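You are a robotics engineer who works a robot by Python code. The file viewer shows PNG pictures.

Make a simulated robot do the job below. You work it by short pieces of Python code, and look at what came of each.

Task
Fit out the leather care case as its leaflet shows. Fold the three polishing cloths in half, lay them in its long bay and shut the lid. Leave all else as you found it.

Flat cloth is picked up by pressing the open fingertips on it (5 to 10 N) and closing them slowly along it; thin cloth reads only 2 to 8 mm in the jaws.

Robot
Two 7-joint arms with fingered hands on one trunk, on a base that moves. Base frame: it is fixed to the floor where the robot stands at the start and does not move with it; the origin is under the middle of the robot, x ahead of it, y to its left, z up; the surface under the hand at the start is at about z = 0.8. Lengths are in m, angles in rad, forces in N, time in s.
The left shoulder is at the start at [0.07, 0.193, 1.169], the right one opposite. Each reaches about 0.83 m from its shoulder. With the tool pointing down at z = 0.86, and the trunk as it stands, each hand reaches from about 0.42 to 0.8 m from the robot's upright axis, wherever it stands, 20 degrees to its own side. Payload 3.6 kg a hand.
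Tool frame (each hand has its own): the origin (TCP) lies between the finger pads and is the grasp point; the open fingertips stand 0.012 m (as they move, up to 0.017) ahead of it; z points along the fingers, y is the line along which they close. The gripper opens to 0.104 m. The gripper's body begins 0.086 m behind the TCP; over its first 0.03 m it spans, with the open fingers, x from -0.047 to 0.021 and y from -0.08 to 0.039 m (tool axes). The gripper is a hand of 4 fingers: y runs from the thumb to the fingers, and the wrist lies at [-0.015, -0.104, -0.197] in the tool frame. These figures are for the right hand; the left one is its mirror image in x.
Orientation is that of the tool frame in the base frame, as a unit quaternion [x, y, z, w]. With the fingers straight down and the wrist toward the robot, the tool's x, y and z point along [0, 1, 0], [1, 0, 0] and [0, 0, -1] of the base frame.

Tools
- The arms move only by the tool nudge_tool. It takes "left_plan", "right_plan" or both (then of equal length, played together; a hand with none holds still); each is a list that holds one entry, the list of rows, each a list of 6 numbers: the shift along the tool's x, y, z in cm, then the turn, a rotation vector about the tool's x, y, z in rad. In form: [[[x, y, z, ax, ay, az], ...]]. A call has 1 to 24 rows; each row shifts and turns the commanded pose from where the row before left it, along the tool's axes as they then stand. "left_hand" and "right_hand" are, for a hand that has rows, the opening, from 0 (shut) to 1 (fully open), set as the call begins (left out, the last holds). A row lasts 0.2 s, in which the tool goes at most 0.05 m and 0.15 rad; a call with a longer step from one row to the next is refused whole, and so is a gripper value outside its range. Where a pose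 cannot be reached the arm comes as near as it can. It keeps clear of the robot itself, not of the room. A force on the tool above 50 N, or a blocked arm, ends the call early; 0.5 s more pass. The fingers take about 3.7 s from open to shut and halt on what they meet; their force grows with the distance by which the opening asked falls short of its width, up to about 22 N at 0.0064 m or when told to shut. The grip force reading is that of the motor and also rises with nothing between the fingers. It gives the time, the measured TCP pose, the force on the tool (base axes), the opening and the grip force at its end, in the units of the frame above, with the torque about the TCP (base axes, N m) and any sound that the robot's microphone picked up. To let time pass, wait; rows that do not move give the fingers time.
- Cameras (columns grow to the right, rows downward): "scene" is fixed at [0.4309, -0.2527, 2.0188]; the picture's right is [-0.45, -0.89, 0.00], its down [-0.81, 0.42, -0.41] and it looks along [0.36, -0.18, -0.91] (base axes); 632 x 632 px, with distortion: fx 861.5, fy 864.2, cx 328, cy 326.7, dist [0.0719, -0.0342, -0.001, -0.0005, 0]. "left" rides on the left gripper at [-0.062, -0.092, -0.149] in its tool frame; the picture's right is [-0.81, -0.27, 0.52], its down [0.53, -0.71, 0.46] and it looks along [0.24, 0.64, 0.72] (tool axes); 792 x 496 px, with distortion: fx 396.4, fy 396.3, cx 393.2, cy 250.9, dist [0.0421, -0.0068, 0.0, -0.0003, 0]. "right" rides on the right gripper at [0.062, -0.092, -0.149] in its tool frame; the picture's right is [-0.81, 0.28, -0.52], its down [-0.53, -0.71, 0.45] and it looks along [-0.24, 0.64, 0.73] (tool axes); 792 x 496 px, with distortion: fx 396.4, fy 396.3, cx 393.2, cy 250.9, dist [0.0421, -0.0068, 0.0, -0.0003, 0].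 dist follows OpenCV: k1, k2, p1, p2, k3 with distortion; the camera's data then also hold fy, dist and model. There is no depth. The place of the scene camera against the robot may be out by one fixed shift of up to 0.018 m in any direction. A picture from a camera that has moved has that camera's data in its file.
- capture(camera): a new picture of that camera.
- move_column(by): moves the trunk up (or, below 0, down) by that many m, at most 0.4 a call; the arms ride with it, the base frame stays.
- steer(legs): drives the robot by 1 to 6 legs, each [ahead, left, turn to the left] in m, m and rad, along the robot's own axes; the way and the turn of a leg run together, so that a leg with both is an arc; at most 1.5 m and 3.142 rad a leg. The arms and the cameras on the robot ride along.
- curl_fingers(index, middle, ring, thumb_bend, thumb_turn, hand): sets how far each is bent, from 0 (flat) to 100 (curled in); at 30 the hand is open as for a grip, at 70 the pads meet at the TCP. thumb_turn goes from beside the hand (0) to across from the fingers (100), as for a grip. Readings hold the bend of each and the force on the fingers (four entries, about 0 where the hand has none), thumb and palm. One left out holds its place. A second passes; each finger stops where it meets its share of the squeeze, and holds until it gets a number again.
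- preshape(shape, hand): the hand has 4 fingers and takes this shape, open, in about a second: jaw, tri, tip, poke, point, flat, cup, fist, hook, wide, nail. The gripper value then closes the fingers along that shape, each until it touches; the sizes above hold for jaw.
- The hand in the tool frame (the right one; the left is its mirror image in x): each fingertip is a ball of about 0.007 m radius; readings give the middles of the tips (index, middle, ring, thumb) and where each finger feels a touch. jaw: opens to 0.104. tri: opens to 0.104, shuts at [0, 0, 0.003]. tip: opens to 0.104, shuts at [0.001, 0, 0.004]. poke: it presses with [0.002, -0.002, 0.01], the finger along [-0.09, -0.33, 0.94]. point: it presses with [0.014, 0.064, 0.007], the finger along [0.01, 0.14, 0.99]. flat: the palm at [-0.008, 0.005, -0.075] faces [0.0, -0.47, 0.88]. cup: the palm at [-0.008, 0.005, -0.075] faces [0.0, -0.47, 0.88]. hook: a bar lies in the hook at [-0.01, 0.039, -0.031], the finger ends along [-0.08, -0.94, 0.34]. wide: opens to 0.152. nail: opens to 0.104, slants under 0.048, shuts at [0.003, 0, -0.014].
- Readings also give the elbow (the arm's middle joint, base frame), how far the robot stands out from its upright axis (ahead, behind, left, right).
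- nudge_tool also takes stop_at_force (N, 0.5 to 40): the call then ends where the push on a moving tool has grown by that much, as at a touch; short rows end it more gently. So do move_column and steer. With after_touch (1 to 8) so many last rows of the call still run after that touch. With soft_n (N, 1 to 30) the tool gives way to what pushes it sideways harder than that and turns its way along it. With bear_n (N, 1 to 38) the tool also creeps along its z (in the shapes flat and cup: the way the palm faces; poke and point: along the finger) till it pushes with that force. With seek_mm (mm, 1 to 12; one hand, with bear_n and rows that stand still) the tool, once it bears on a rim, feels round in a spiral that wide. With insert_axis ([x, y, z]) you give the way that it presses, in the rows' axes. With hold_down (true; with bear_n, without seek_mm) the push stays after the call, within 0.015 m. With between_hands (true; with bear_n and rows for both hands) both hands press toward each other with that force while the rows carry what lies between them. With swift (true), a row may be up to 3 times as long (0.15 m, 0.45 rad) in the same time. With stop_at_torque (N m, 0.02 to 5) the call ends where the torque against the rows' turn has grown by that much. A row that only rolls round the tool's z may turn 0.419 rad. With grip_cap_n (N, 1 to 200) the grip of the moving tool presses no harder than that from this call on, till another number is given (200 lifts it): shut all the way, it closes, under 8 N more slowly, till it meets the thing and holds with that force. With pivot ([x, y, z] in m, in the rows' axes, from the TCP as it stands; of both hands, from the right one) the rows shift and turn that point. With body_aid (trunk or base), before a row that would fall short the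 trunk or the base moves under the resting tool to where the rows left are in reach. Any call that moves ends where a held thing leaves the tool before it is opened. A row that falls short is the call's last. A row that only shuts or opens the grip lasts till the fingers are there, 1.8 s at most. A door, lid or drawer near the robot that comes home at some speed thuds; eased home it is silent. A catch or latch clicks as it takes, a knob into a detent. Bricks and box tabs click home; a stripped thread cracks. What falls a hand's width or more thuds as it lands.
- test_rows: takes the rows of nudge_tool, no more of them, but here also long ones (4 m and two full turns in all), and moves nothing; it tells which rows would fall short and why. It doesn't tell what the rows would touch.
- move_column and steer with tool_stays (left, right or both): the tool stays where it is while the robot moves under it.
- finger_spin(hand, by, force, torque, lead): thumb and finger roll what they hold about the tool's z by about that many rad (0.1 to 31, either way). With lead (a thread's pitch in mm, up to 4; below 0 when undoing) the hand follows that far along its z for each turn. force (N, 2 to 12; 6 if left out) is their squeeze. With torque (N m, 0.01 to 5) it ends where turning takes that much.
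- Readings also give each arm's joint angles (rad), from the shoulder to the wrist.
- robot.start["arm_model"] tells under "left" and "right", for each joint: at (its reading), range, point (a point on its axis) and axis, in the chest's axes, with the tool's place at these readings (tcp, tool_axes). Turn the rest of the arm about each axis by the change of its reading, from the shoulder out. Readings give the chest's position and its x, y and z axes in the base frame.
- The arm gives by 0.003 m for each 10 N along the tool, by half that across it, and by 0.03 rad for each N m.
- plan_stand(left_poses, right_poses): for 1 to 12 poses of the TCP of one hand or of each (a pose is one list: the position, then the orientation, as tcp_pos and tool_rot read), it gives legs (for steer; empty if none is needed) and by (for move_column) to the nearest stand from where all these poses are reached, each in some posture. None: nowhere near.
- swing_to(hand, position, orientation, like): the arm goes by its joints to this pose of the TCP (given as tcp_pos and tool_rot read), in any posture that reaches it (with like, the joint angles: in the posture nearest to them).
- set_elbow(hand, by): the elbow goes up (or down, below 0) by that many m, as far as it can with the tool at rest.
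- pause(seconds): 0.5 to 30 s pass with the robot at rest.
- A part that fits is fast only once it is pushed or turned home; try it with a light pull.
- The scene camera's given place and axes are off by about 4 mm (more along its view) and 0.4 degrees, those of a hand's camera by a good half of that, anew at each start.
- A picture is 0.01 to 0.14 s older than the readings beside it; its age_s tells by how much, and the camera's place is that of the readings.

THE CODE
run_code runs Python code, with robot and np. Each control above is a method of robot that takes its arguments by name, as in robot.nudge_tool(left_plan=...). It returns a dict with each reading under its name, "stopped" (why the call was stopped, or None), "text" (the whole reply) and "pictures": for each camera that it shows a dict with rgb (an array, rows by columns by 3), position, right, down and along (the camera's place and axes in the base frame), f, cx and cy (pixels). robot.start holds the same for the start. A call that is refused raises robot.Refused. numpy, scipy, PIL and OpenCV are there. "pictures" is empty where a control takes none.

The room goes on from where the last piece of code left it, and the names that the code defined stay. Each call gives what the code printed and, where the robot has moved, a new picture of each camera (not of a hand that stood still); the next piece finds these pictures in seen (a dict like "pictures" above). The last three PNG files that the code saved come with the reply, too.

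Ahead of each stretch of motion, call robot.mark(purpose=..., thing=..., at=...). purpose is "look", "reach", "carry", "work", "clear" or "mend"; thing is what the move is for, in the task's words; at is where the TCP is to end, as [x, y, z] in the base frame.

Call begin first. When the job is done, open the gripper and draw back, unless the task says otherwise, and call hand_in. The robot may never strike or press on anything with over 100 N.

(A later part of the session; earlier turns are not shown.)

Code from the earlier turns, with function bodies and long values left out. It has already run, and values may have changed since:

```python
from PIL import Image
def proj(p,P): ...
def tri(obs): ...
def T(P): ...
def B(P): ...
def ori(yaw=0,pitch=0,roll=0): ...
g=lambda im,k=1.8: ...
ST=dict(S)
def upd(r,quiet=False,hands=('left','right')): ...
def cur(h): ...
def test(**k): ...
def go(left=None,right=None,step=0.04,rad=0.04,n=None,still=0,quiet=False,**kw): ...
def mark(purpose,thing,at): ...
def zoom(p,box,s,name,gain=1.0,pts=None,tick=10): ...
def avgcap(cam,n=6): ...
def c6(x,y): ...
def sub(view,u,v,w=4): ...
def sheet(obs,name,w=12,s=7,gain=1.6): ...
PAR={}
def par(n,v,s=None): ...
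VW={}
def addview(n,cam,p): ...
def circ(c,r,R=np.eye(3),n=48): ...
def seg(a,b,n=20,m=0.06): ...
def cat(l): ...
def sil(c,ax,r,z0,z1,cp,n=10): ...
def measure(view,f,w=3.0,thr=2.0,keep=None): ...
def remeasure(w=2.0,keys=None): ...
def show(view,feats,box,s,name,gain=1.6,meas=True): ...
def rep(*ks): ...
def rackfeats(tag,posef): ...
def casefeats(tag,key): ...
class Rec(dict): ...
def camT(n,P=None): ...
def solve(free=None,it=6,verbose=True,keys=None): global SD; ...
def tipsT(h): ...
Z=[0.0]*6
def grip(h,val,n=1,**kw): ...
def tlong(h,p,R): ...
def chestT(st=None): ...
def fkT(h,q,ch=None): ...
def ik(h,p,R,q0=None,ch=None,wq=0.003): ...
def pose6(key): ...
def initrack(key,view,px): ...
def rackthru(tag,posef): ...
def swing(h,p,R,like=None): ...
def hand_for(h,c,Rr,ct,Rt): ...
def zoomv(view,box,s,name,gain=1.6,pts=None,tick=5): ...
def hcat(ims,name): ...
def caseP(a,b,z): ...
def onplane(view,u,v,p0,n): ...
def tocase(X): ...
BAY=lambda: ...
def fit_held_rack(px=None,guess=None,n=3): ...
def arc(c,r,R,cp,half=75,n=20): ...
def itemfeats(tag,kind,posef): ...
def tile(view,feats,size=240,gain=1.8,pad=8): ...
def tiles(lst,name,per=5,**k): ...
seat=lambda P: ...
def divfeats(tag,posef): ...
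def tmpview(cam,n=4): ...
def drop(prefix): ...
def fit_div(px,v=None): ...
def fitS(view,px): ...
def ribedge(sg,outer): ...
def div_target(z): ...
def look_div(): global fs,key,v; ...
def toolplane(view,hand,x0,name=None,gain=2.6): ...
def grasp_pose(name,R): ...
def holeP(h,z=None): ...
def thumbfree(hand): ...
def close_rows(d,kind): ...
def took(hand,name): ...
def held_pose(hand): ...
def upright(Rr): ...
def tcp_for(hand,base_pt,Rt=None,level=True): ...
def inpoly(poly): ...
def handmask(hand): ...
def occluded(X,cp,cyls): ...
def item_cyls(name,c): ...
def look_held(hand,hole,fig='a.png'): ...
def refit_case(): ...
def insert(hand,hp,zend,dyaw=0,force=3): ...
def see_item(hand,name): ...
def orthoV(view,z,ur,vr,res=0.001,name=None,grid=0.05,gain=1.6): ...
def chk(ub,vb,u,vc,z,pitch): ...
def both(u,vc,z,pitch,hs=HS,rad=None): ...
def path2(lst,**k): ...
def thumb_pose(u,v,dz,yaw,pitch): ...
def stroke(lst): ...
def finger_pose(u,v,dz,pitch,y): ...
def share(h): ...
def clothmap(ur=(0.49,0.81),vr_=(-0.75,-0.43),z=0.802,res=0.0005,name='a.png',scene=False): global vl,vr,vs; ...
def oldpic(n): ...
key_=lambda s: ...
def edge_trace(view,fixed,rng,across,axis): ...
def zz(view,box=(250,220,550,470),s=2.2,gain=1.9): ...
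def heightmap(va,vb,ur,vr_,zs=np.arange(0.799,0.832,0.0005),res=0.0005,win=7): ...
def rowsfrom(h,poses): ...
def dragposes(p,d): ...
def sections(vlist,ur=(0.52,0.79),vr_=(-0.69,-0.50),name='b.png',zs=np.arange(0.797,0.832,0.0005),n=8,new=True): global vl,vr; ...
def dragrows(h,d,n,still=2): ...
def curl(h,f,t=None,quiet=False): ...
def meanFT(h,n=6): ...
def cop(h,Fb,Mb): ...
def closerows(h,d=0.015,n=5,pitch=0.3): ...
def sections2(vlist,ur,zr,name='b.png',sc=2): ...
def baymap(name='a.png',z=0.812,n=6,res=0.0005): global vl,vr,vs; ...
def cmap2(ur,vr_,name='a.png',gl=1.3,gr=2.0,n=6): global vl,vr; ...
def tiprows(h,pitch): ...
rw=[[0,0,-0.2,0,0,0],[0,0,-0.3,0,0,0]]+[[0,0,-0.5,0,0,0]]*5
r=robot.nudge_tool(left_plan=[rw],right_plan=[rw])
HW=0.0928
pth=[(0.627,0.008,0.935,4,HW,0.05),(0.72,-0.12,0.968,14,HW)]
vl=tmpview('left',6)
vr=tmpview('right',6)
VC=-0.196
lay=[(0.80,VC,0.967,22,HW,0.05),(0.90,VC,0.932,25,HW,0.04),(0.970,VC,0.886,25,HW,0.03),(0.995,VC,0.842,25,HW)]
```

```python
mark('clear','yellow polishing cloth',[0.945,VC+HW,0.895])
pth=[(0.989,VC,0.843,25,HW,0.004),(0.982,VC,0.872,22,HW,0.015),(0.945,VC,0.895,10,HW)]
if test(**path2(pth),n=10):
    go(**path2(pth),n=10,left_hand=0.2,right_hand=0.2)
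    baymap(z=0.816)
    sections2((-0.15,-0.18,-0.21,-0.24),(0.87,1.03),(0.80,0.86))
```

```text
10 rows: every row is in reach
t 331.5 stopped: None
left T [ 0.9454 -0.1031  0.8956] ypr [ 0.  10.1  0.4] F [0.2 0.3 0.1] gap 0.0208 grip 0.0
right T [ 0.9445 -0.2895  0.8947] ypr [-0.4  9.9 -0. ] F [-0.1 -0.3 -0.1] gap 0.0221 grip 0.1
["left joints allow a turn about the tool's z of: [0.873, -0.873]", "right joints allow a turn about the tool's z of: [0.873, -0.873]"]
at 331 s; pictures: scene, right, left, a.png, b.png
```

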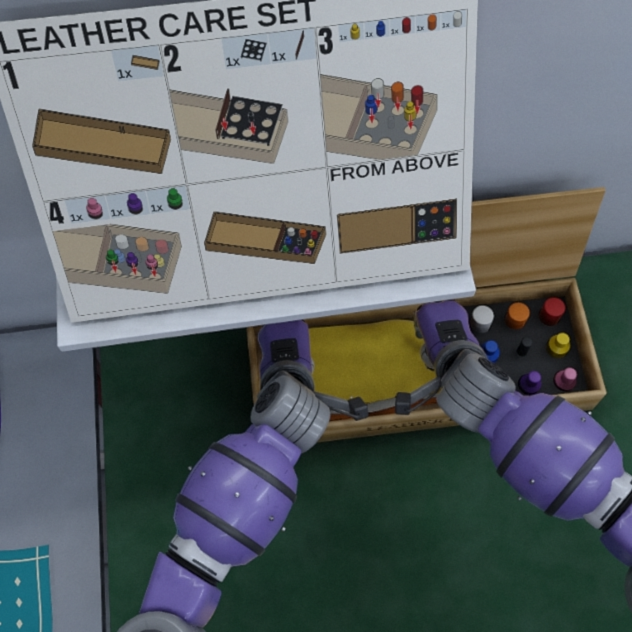

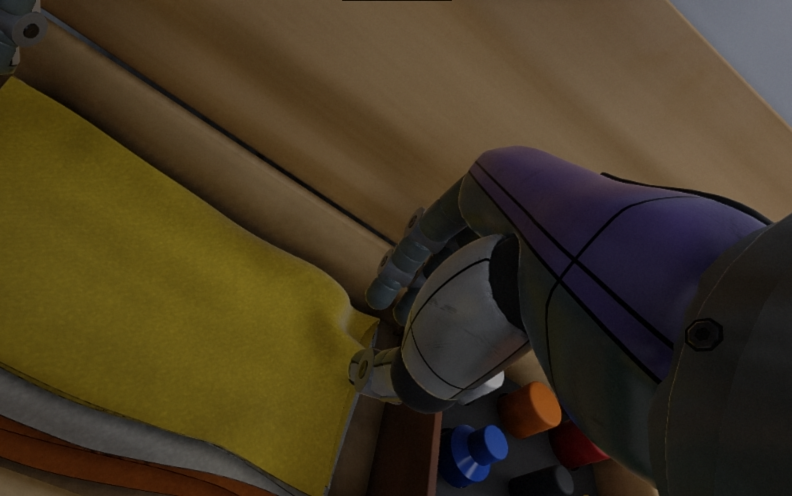

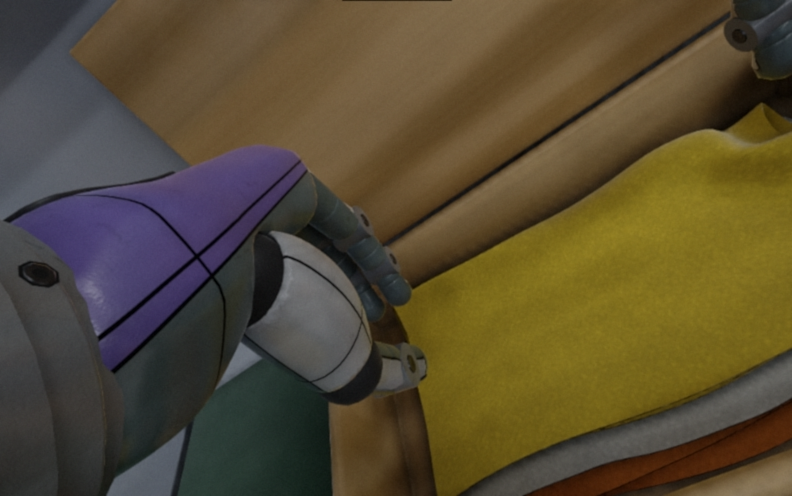

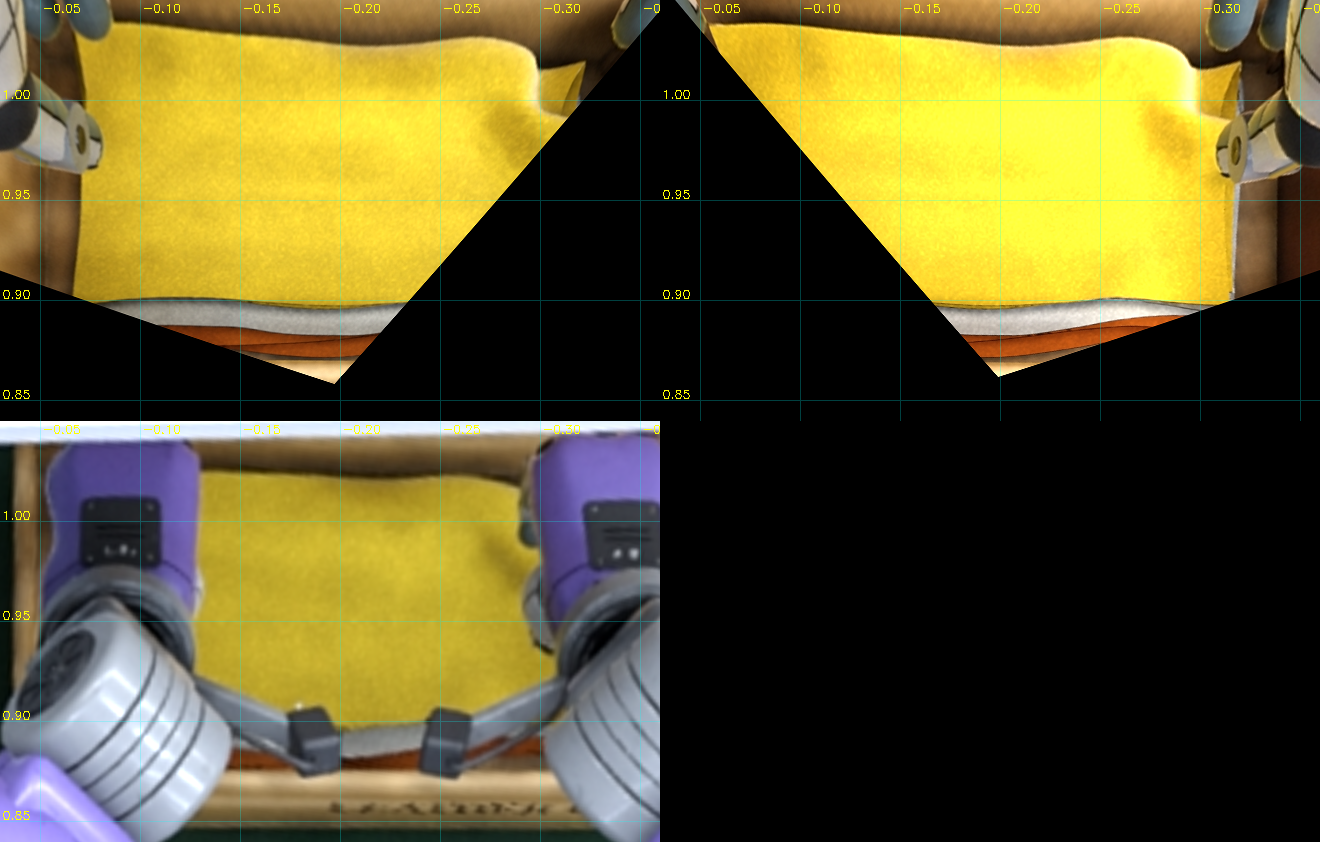

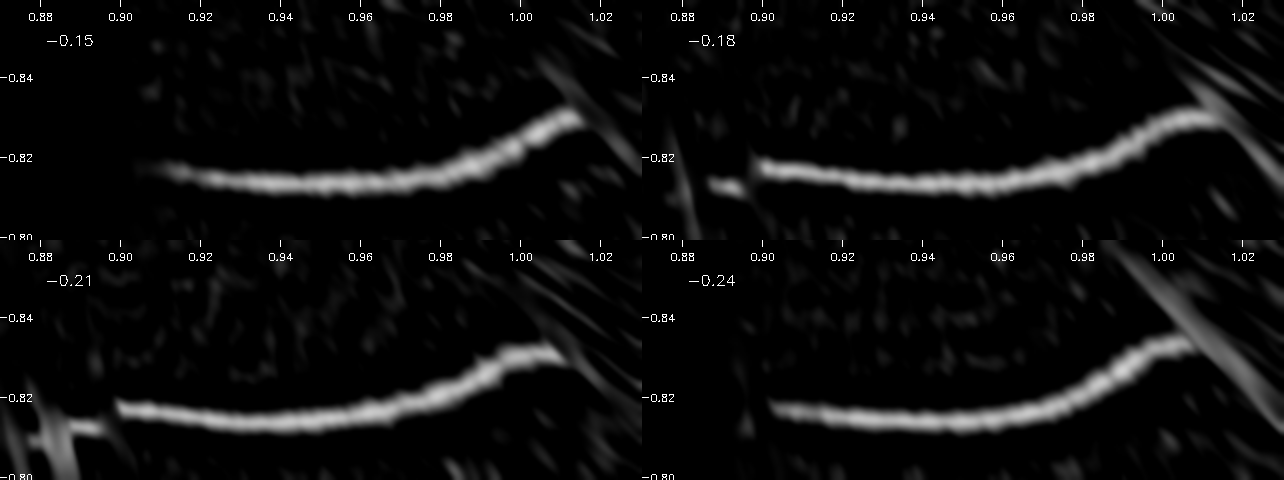

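```python
vs=tmpview('scene',10)
zoomv(vs,(560,175,620,215),16,'a.png',gain=1.3)
zoomv(vs,(550,260,610,310),16,'b.png',gain=1.5)
print([ (k,T(VW[k]['p']['position']).round(3).tolist()) for k in list(VW.keys()) if k[0] in 'LR' and 'v_'+k in PAR])
```

```text
[('L0', [0.41, 0.059, 1.099]), ('R0', [0.388, -0.278, 1.136]), ('L1', [0.616, -0.235, 1.098]), ('R1', [0.482, -0.544, 1.136]), ('L2', [0.635, -0.0, 1.048]), ('L3', [0.838, 0.02, 0.991]), ('L4', [0.766, 0.004, 1.084]), ('R2', [0.649, -0.368, 1.119]), ('L5', [0.799, -0.462, 1.072]), ('R3', [0.699, -0.629, 1.119]), ('La', [0.68, -0.136, 1.074]), ('Ra', [0.699, -0.63, 1.119]), ('Rb', [0.853, -0.788, 0.938]), ('Rx2', [0.807, -0.449, 1.011]), ('Rx4', [0.812, -0.441, 1.001]), ('Lx5', [0.656, -0.094, 0.972]), ('Rx6', [0.709, -0.702, 0.972]), ('Lx10', [0.656, -0.032, 0.972]), ('Rx12', [0.892, -0.557, 1.0]), ('Lx14', [0.71, 0.072, 1.0]), ('Lx16', [0.459, -0.052, 0.995]), ('Rx17', [0.698, -0.502, 0.996]), ('Rx19', [0.701, -0.319, 0.996]), ('Lc', [0.459, -0.052, 0.995]), ('Lx22', [0.554, -0.548, 0.96]), ('Rx23', [0.554, -0.618, 0.96]), ('Lx25', [0.557, -0.549, 0.97]), ('Rx26', [0.559, -0.621, 0.971]), ('Lx28', [0.489, -0.55, 0.956]), ('Rx29', [0.471, -0.635, 0.955]), ('Lx31', [0.553, -0.552, 0.977]), ('Rx32', [0.659, -0.614, 0.975]), ('Lx33', [0.559, -0.559, 1.001]), ('Rx34', [0.568, -0.627, 1.002]), ('Lx35', [0.559, -0.559, 1.001]), ('Rx36', [0.568, -0.627, 1.002]), ('Lx38', [0.559, -0.559, 1.001]), ('Rx39', [0.568, -0.627, 1.002]), ('Lx40', [0.555, -0.558, 0.961]), ('Rx41', [0.556, -0.626, 0.961]), ('Lx42', [0.533, -0.558, 0.959]), ('Rx43', [0.534, -0.625, 0.958]), ('Lx44', [0.532, -0.558, 0.959]), ('Rx45', [0.532, -0.625, 0.959]), ('Lx46', [0.498, -0.558, 0.957]), ('Rx47', [0.499, -0.627, 0.957]), ('Lx48', [0.498, -0.558, 0.957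]), ('Rx49', [0.499, -0.627, 0.957]), ('Lx50', [0.674, -0.56, 0.972]), ('Rx51', [0.681, -0.625, 0.972]), ('Lx53', [0.59, -0.559, 0.96]), ('Rx54', [0.59, -0.626, 0.961]), ('Lx55', [0.59, -0.56, 0.96]), ('Rx56', [0.59, -0.626, 0.961]), ('Lx57', [0.59, -0.56, 0.96]), ('Rx58', [0.59, -0.626, 0.961]), ('Lx60', [0.595, -0.559, 0.965]), ('Rx61', [0.577, -0.627, 0.965]), ('Rx62', [0.582, -0.626, 0.963]), ('Lx63', [0.595, -0.559, 0.965]), ('Lx64', [0.69, -0.559, 0.97]), ('Rx65', [0.69, -0.626, 0.97]), ('Lx67', [0.606, -0.559, 0.965]), ('Rx68', [0.602, -0.626, 0.965]), ('Lx69', [0.592, -0.559, 0.964]), ('Rx70', [0.585, -0.626, 0.964]), ('Lx71', [0.578, -0.559, 0.964]), ('Rx72', [0.574, -0.626, 0.964]), ('Lx73', [0.588, -0.559, 0.961]), ('Rx74', [0.584, -0.626, 0.963]), ('Lx75', [0.589, -0.559, 0.984]), ('Rx76', [0.585, -0.626, 0.986]), ('Lx77', [0.59, -0.56, 1.048]), ('Rx78', [0.587, -0.625, 1.048]), ('Lx80', [0.61, -0.285, 1.091]), ('Rx81', [0.608, -0.353, 1.092]), ('Lx83', [0.851, -0.163, 0.933]), ('Rx84', [0.852, -0.23, 0.933]), ('Lx86', [0.834, -0.164, 0.997]), ('Rx87', [0.834, -0.232, 0.998]), ('Lx89', [0.789, -0.194, 0.948]), ('Rx90', [0.834, -0.232, 0.998]), ('Lx92', [0.76, -0.198, 0.948]), ('Rx93', [0.833, -0.232, 0.998]), ('Lx95', [0.557, -0.253, 1.001]), ('Rx96', [0.558, -0.317, 1.004]), ('Lx98', [0.557, -0.253, 1.001]), ('Rx99', [0.558, -0.317, 1.004]), ('Lx100', [0.538, -0.255, 0.963]), ('Rx101', [0.537, -0.322, 0.963]), ('Lx102', [0.524, -0.254, 0.964]), ('Rx103', [0.522, -0.322, 0.964]), ('Lx104', [0.525, -0.255, 0.966]), ('Rx105', [0.521, -0.322, 0.963]), ('Lx106', [0.527, -0.254, 0.961]), ('Rx107', [0.531, -0.322, 0.963]), ('Lx108', [0.528, -0.254, 0.99]), ('Rx109', [0.531, -0.322, 0.99]), ('Lx110', [0.595, -0.212, 1.087]), ('Rx111', [0.595, -0.276, 1.086]), ('Lx113',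 [0.848, -0.162, 0.935]), ('Rx114', [0.849, -0.228, 0.936]), ('Lx116', [0.856, -0.165, 0.996]), ('Rx117', [0.855, -0.227, 0.997]), ('Lx119', [0.828, -0.17, 0.976]), ('Rx120', [0.836, -0.226, 0.976]), ('Lx122', [0.553, 0.046, 1.0]), ('Rx123', [0.553, -0.022, 1.003]), ('Lx125', [0.529, 0.044, 0.966]), ('Rx126', [0.53, -0.023, 0.965]), ('Lx127', [0.53, 0.044, 0.959]), ('Rx128', [0.531, -0.023, 0.959]), ('Lx129', [0.53, 0.044, 0.988]), ('Rx130', [0.531, -0.022, 0.989]), ('Lx131', [0.595, -0.087, 1.091]), ('Rx132', [0.595, -0.152, 1.09]), ('Lx134', [0.848, -0.164, 0.937]), ('Rx135', [0.849, -0.227, 0.938]), ('Lx137', [0.829, -0.165, 1.025]), ('Rx138', [0.829, -0.227, 1.026])]
at 331 s; pictures: a.png, b.png
```

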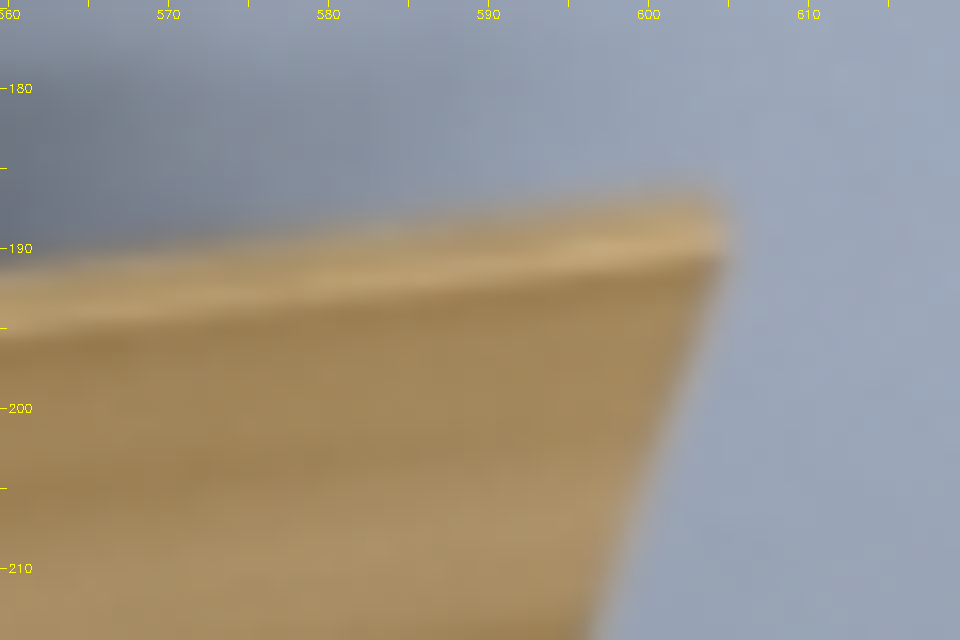

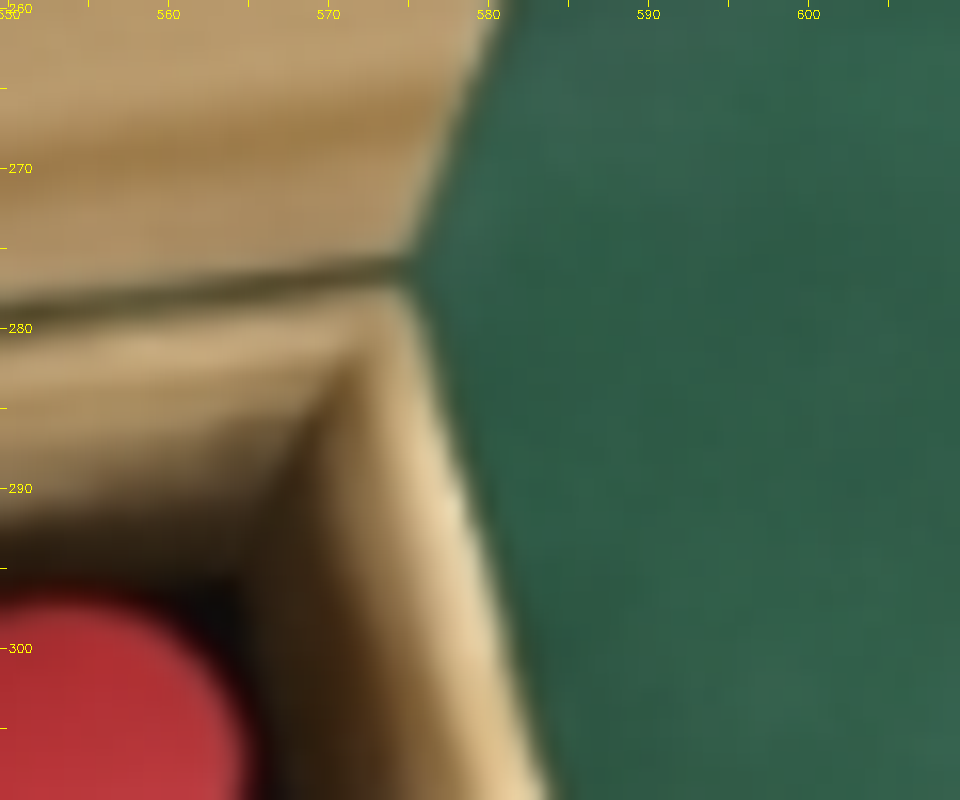

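```python
ims=[zoomv('Rx111',(585,135,625,170),12,None,gain=2.2),zoomv('Rx81',(551,85,591,120),12,None,gain=2.2),zoomv('Lx110',(210,87,250,122),12,None,gain=1.6)]
ims2=[zoomv('Lx131',(300,14,340,49),12,None,gain=1.6),zoomv('Lx137',(56,35,96,70),12,None,gain=1.6),zoomv('Lx80',(153,120,193,155),12,None,gain=1.6)]
Image.fromarray(np.vstack([np.hstack(ims),np.hstack(ims2)])).save('a.png')
Image.fromarray(np.hstack([zoomv('Lx131',(90,0,230,100),5,None,gain=1.8),zoomv('Lx110',(10,55,150,155),5,None,gain=1.8)])).save('b.png')
Image.fromarray(g(VW['Rb']['p']['rgb'],2.0)).save('c.png')
```

```text
at 331 s; pictures: a.png, b.png, c.png
```

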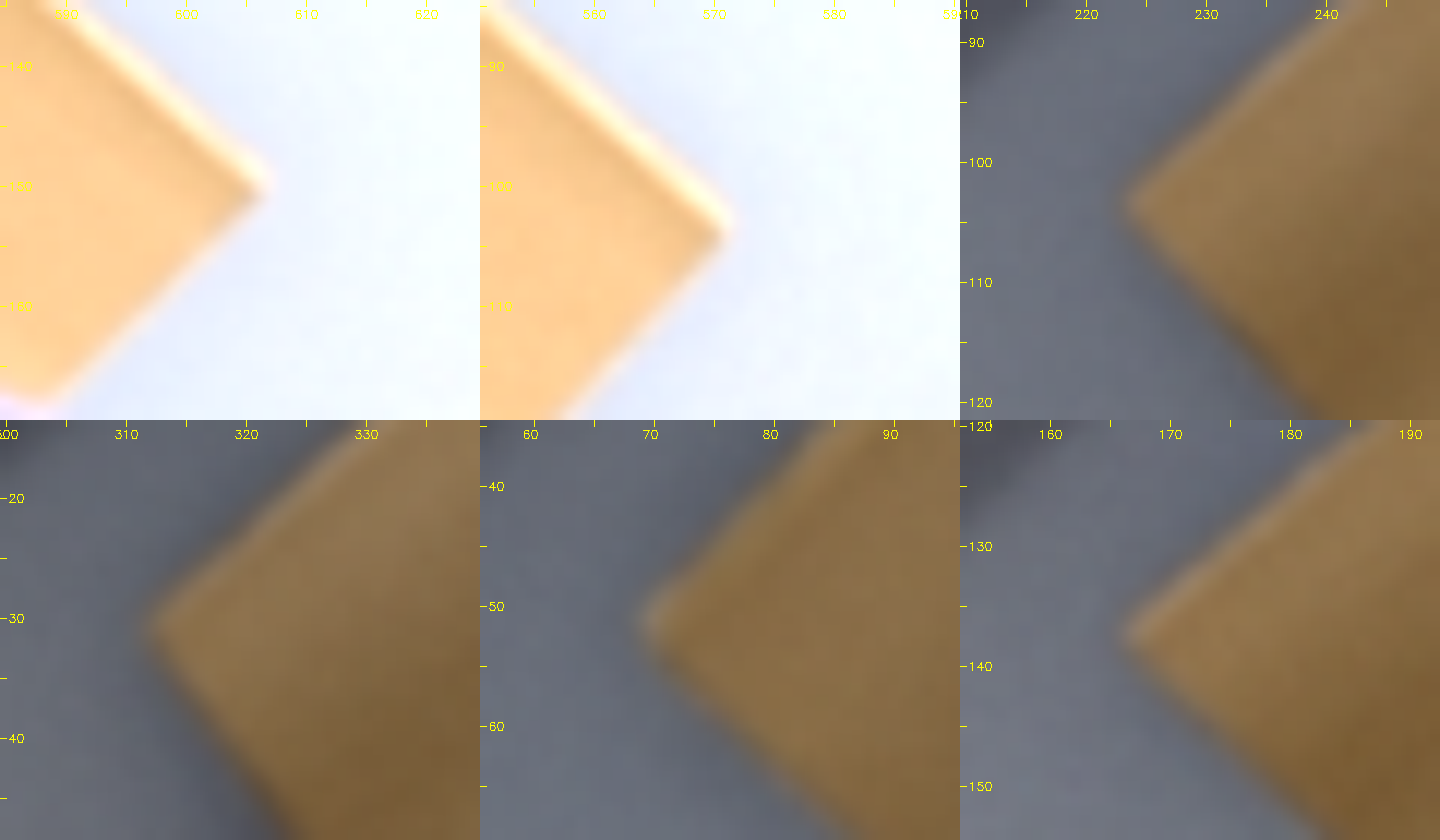

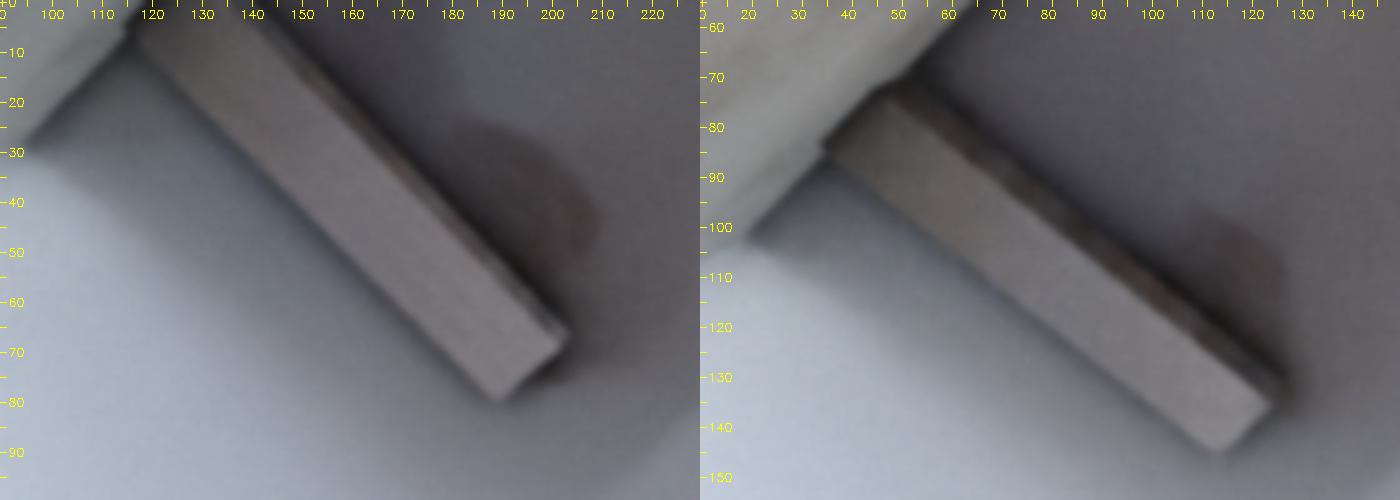

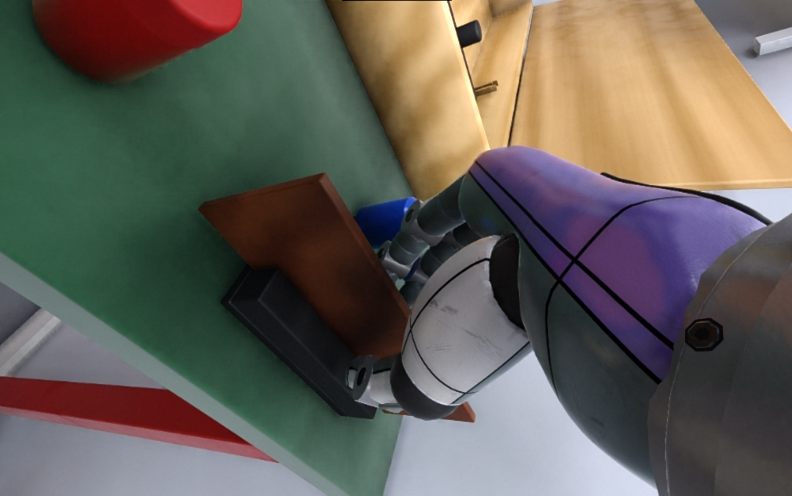

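```python
print('TR inner',tri([(camT('Rx111'),606.3,151),(camT('Rx81'),571,104.3),(camT(vs),604.8,190.3)]))
print('TR outer on z',[onplane(vs,604.5,186.3,[0,0,z_],[0,0,1]) for z_ in(1.047,1.05)])
print('TL inner',tri([(camT('Lx110'),223,103.8),(camT('Lx131'),311.7,30.6),(camT('Lx137'),69.3,52),(camT('Lx80'),166,137.6)]))
print('bracket front',tri([(camT('Lx131'),189,80),(camT('Lx110'),113,146)]),tri([(camT('Lx131'),202,69),(camT('Lx110'),124,136)]),'back',tri([(camT('Lx131'),204,66),(camT('Lx110'),127,131)]))
print('shelf/wall corner',tri([(camT('Lx131'),95,29),(camT('Lx110'),19,103)]))
print('hinge right',onplane(vs,575,275.5,[0,0,0.871],[0,0,1]),onplane(vs,574.5,277.5,[0,0,0.870],[0,0,1]))
print([caseP(a,b,0.87).round(4) for a in(-0.092,0.092) for b in(-0.245,0.245)])
Image.fromarray(np.hstack([orthoV(vv,0.870,(0.83,0.88),(-0.56,-0.0),0.0004,gain=1.5) for vv in(vs,)])).save('a.png')
Image.fromarray(np.vstack([orthoV(vv,0.870,(0.82,0.89),(-0.56,-0.0),0.0004,gain=gn,grid=0.01) for vv,gn in(('Lx110',1.6),('Rx111',2.2),('Rx81',2.2),('Lx80',1.6),('Rx117',2.5))])).save('b.png')
```

```text
TR inner (array([ 1.0658, -0.5288,  1.0488]), [0.00028261026167338823, 6.75804051931778e-05, 0.00034719583530614794])
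TR outer on z [array([ 1.073 , -0.5304,  1.047 ]), array([ 1.0712, -0.5291,  1.05  ])]
TL inner (array([ 1.0708, -0.0404,  1.0492]), [0.00043911091693145637, 0.00026425679109029737, 0.0003234413273938388, 0.0005421492035670887])
bracket front (array([1.093 , 0.1026, 1.0883]), [0.0003410169581660625, 0.0003410169581663116]) (array([1.0919, 0.0824, 1.088 ]), [8.849387247007117e-05, 8.849387247022169e-05]) back (array([1.1063, 0.0831, 1.0892]), [0.00037163004341387093, 0.00037163004341369925])
shelf/wall corner (array([1.1082, 0.1421, 1.1727]), [0.00019697948538313398, 0.0001969794853831164])
hinge right [ 1.0338 -0.5289  0.871 ] [ 1.0312 -0.5278  0.87  ]
[array([ 0.8502, -0.5293,  1.6701]), array([ 0.8526, -0.0393,  1.6701]), array([ 1.0342, -0.5302,  1.6701]), array([ 1.0366, -0.0402,  1.6701])]
at 331 s; pictures: a.png, b.png
```

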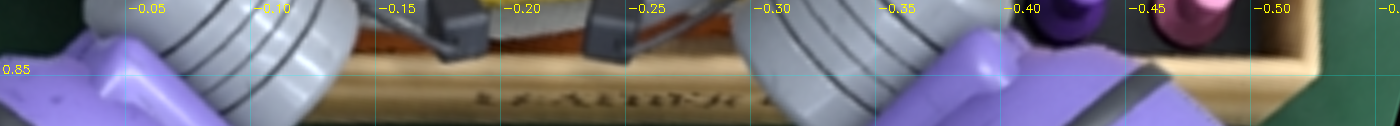

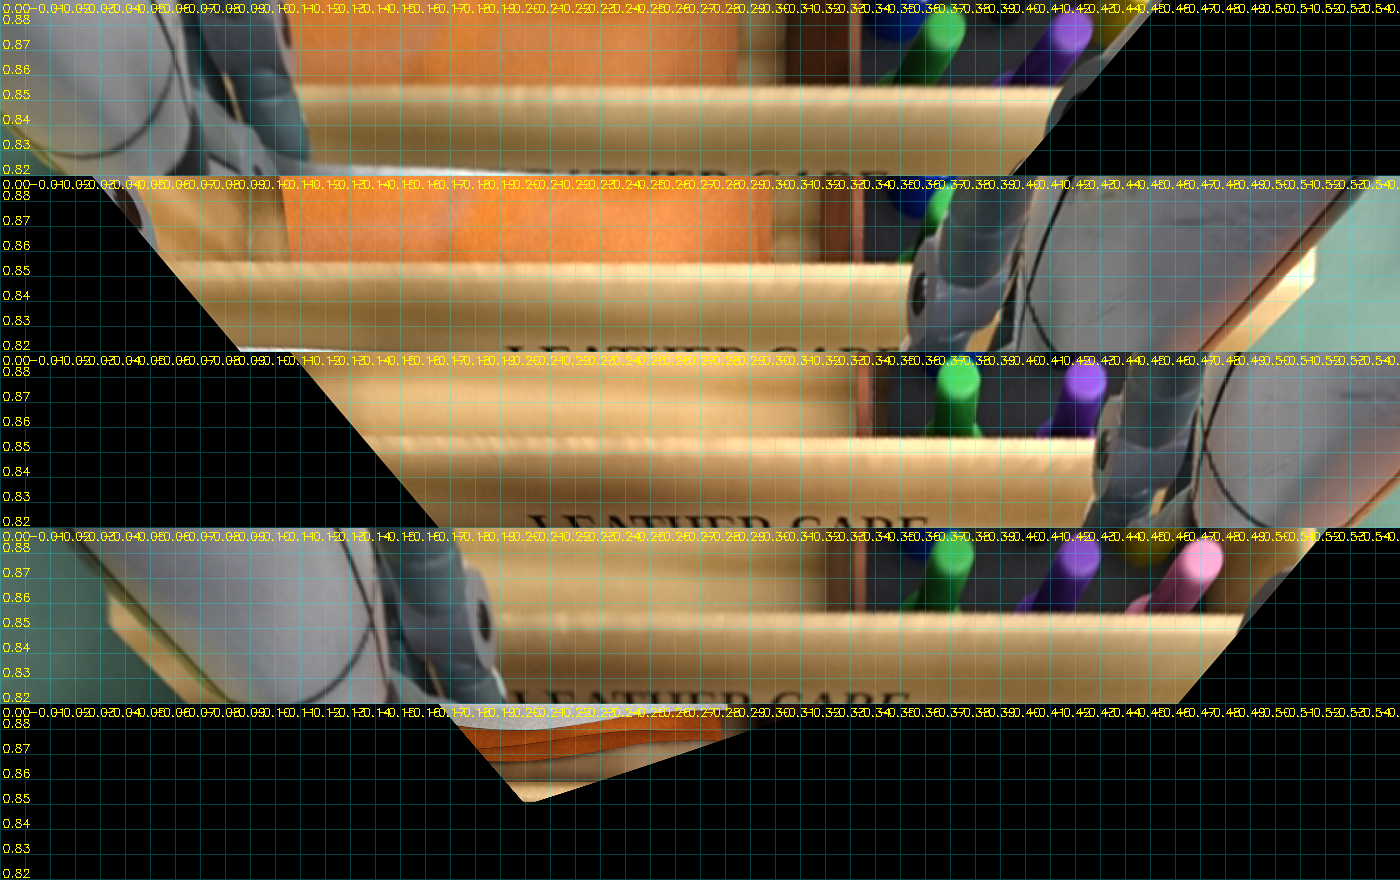

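```python
H=np.array([1.035,0.8675]); RL=0.184; LV=-0.41; LP=48; Rlid=ori(0,LP)
er=lambda t:np.array([-np.cos(np.radians(t)),np.sin(np.radians(t))]); en=lambda t:np.array([np.sin(np.radians(t)),np.cos(np.radians(t))])
TH=np.array([0,-0.026,0.0027]); FG=np.array([0,0.0255,0.004])
def tcp_from_thumb(P): return np.array([P[0],LV,P[1]])-Rlid@TH
def thumbP(t,r_): return H+r_*er(t)-0.0075*en(t)
e0=tcp_from_thumb(thumbP(98.6,0.1385)); f=(e0+Rlid@FG)[[0,2]]-H
print('entry',e0,'finger r,n',f@er(100),f@en(100))
pre=e0+[0.0035,0,0.030]
pl,Rl=cur('left'); pr,Rr=cur('right')
k=dict(right=[(np.array([0.95,-0.33,0.96]),ori(0,25),0.04),(np.array([0.985,LV,pre[2]+0.002]),ori(0,45),0.04),(pre,Rlid)],
       left=[(np.array([0.91,-0.095,0.93]),ori(0,12),0.03),(np.array([0.70,-0.01,0.96]),ori(0,10))])
ok=test(right=k['right']+[(e0,Rlid)],left=k['left'],n=16)
arc=[(tcp_from_thumb(thumbP(t,np.interp(t,[8,45,83,99],[0.180,0.176,0.1385,0.1385]))),Rlid) for t in np.linspace(98.6,8,12)]
test(right=k['right']+arc,n=24,rad=0.005)
```

```text
entry [ 1.0637 -0.41    1.0267] finger r,n 0.18126099690710196 0.017511686785512105
16 rows: every row is in reach
24 rows: every row is in reach
at 331 s; pictures: scene
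```

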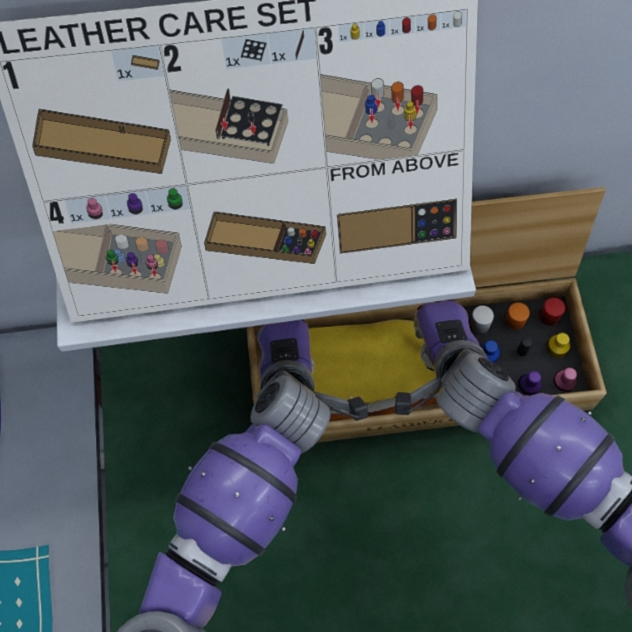

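```python
k['left']=[(np.array([0.91,-0.10,0.925]),ori(0,12),0.03),(np.array([0.70,-0.10,0.935]),ori(0,12))]
mark('reach','lid',pre)
go(**k,n=13,right_hand=0.35,left_hand=0.6)
print(ST['right_fingertips'],tipsT('right').round(4),ST['right_joint angles'])
vs=tmpview('scene',6); vl=tmpview('left',4); vr=tmpview('right',4)
Image.fromarray(orthoV(vs,0.818,(0.84,1.05),(-0.55,-0.03),0.0004,gain=1.4,grid=0.1)).save('b.png')
tp=[np.array([H[0]+(RL*er(100)+n_*en(100))[0],v_,H[1]+(RL*er(100)+n_*en(100))[1]]) for v_ in np.arange(-0.52,-0.3,0.01) for n_ in(0,0.006)]
zoomv(vr,(200,150,560,450),3.5,'a.png',gain=2.0,pts=np.array(tp),tick=20)
```

```text
t 334.5 stopped: None
left T [ 0.6997 -0.1004  0.9352] ypr [ 0.1 12.1  0.1] F [0.5 0.3 0.2] gap 0.0626 grip 0.2
right T [ 1.067  -0.4095  1.0573] ypr [ 0.3 48.  -0.1] F [-0.7 -0.9  0.3] gap 0.037 grip 0.1
["left joints allow a turn about the tool's z of: [4.189, -1.571]", "right joints allow a turn about the tool's z of: [0.698, 0.0]"]
[[0.0066, 0.0254, 0.004], [-0.0108, 0.0248, 0.0043], [-0.0272, 0.0256, -0.0003], [-0.0004, -0.0264, 0.0031]] [[ 1.0869 -0.4028  1.0735]
 [ 1.0868 -0.4202  1.0729]
 [ 1.084  -0.4366  1.0766]
 [ 1.0516 -0.4099  1.0356]] [2.244, 0.337, -1.592, 0.621, 0.531, -0.312, 1.08]
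at 334 s; pictures: scene, right, left, b.png, a.png
```

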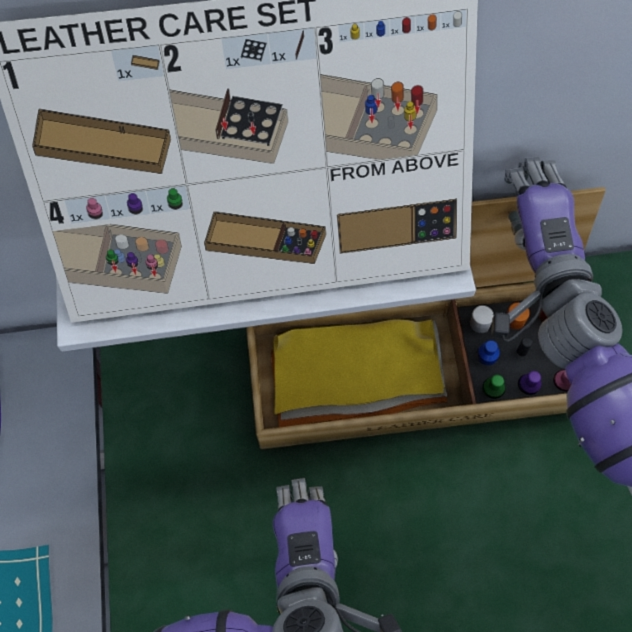

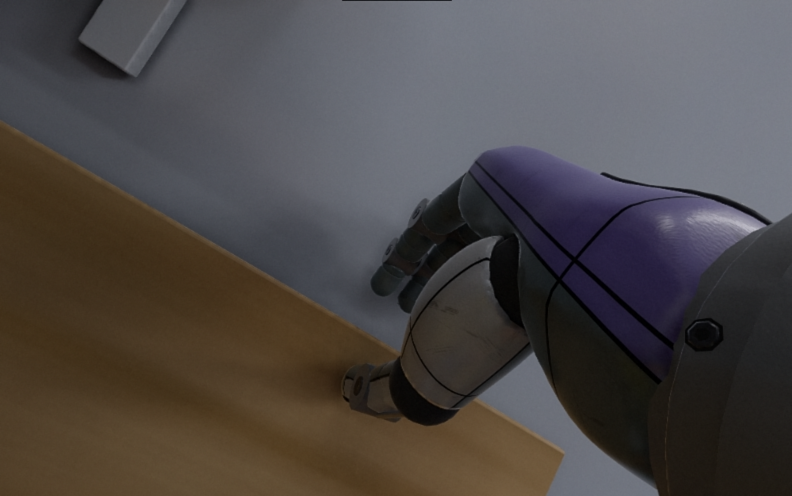

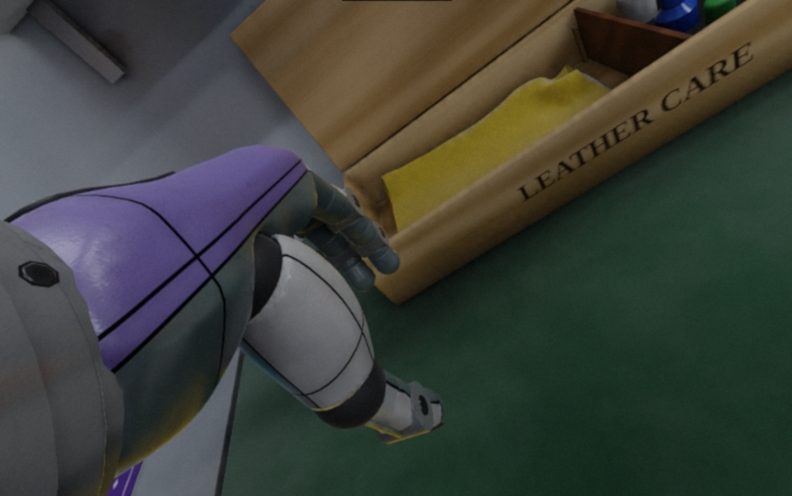

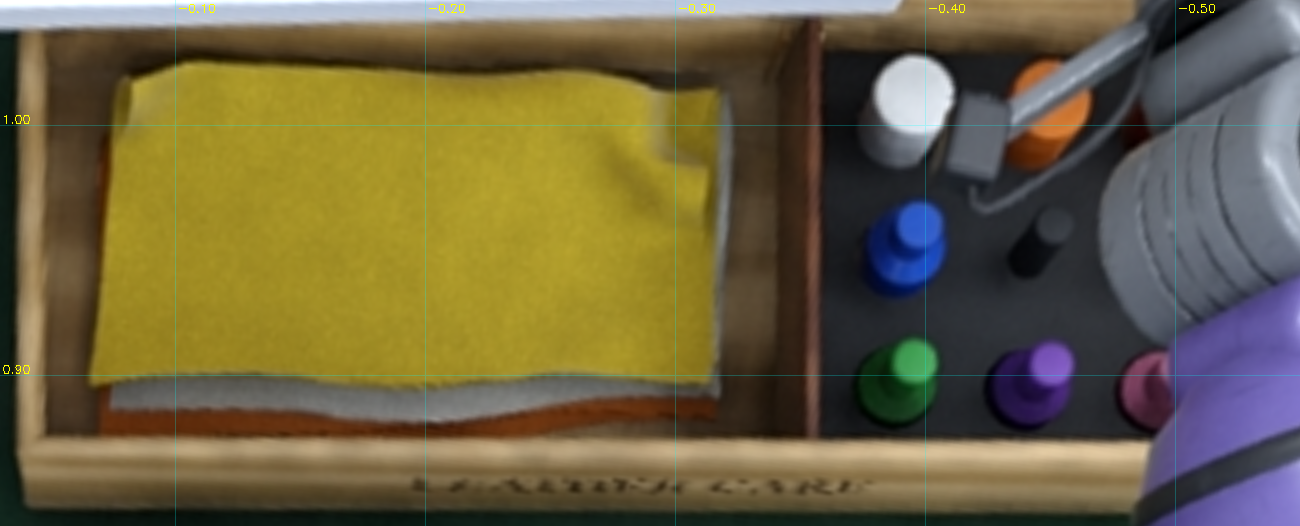

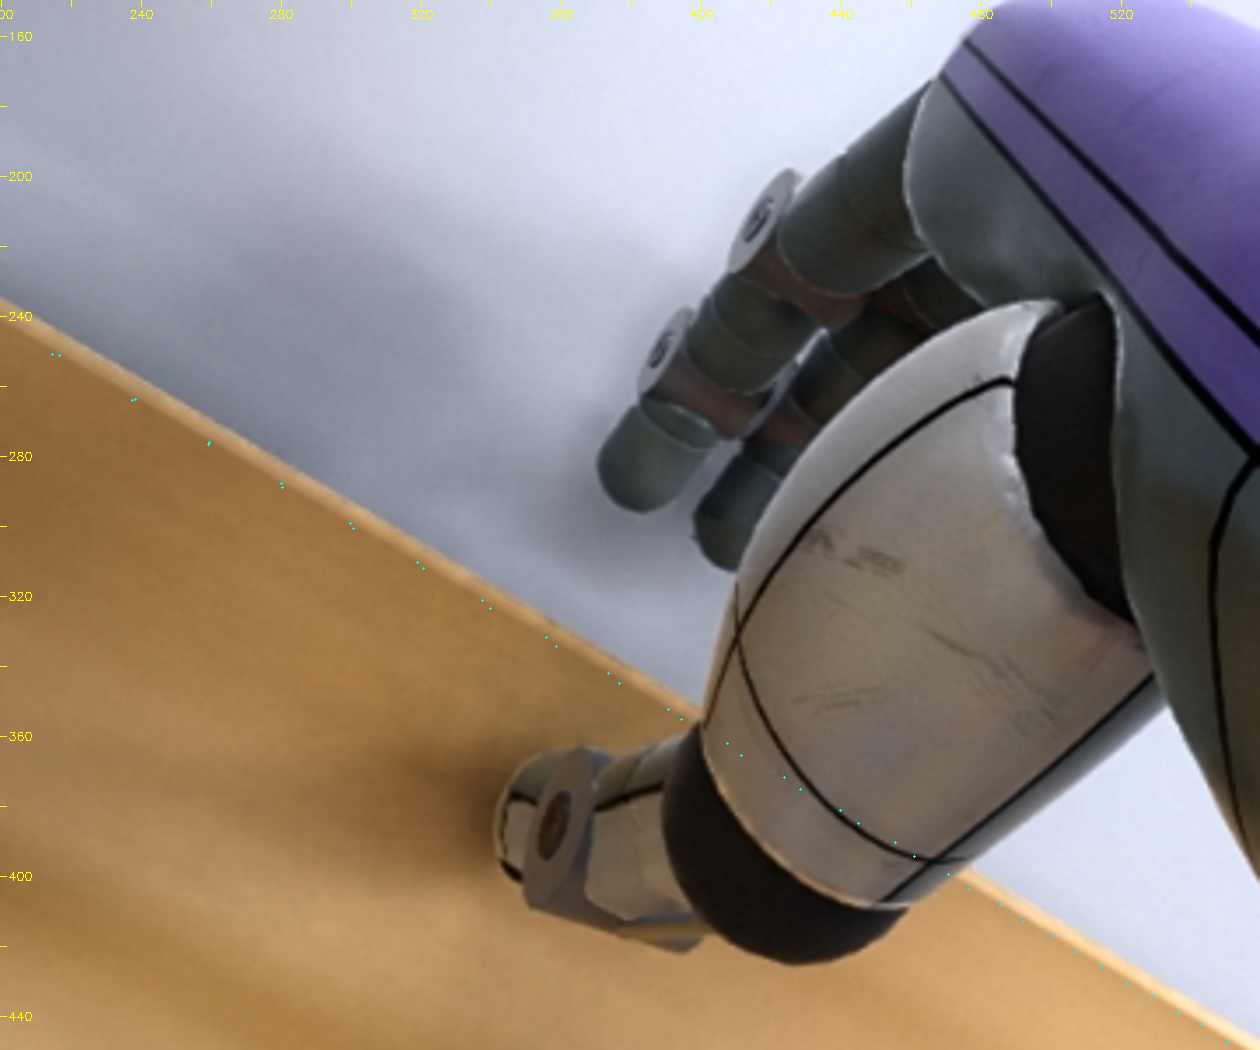

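```python
rt=lambda t:np.interp(t,[8,45,82,99],[0.181,0.177,0.140,0.140])
def arcw(t0,t1,n): return [(tcp_from_thumb(thumbP(t,rt(t))),Rlid) for t in np.linspace(t0,t1,n)]
a1=arcw(98.6,72,8)
mark('work','lid',a1[-1][0])
go(right=[(a1[0][0],Rlid,0.003)]+[(p_,R_,0.004) for p_,R_ in a1[1:-1]]+[a1[-1]],n=14)
print(ST['right_finger forces'],ST.get('right_touch'),tipsT('right').round(4))
```

```text
t 337.5 stopped: None
right T [ 0.9968 -0.4111  1.0289] ypr [ 0.1 48.1 -0.1] F [-0.4 -0.6  0.2] gap 0.037 grip 0.1
["right joints allow a turn about the tool's z of: [1.745, -1.396]"]
[0.1, 0.0, 0.1, 0.0, 0.1, 0.0] [None, None, None, [0.0046, -0.0606, 0.0085]] [[ 1.0168 -0.4044  1.0451]
 [ 1.0166 -0.4218  1.0445]
 [ 1.0137 -0.4382  1.0482]
 [ 0.9815 -0.4115  1.0072]]
at 338 s; pictures: scene, right
```

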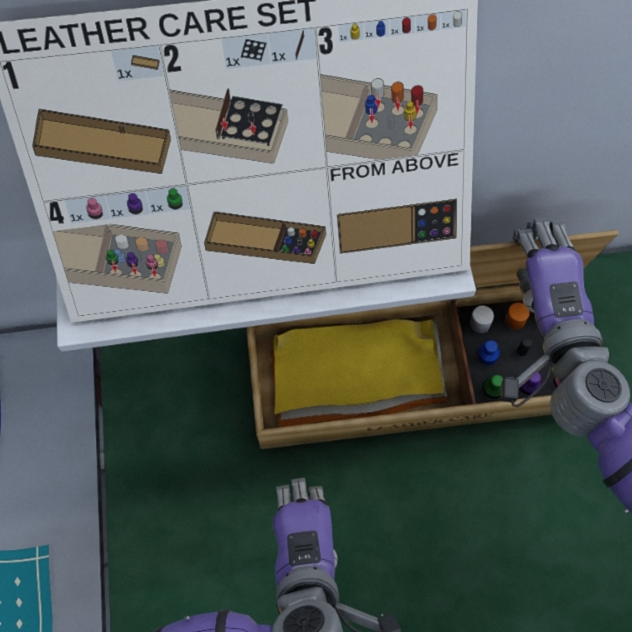

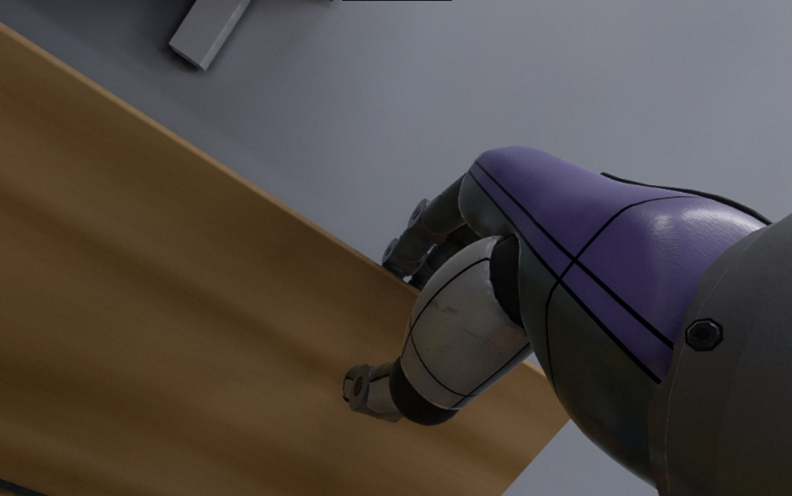

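```python
def lidangle(px,py,view):
    c=camT(view); ts=np.arange(0,101,0.1); P=np.array([[H[0]-0.0005+(0.186*er(t)+0.003*en(t))[0],-0.529,H[1]+(0.186*er(t)+0.003*en(t))[1]] for t in ts]); q=np.array(proj(c,P)); d=np.hypot(q[:,0]-px,q[:,1]-py); return ts[d.argmin()],d.min()
vs=tmpview('scene',4); zoomv(vs,(592,215,632,255),16,'a.png',gain=1.3)
print(lidangle(619,232,vs))
tp=tipsT('right')[:,[0,2]]-H
for t in(72,75,78): print(t,(tp@en(t)).round(4),(tp@er(t)).round(4))
```

```text
(np.float64(79.0), np.float64(0.575150844614349))
72 [ 0.0375  0.0372  0.0356 -0.0077] [0.1746 0.174  0.1784 0.1494]
75 [ 0.0283  0.028   0.0262 -0.0156] [0.1763 0.1757 0.18   0.1488]
78 [ 0.0191  0.0188  0.0167 -0.0233] [0.1775 0.177  0.1812 0.1478]
at 338 s; pictures: a.png
```

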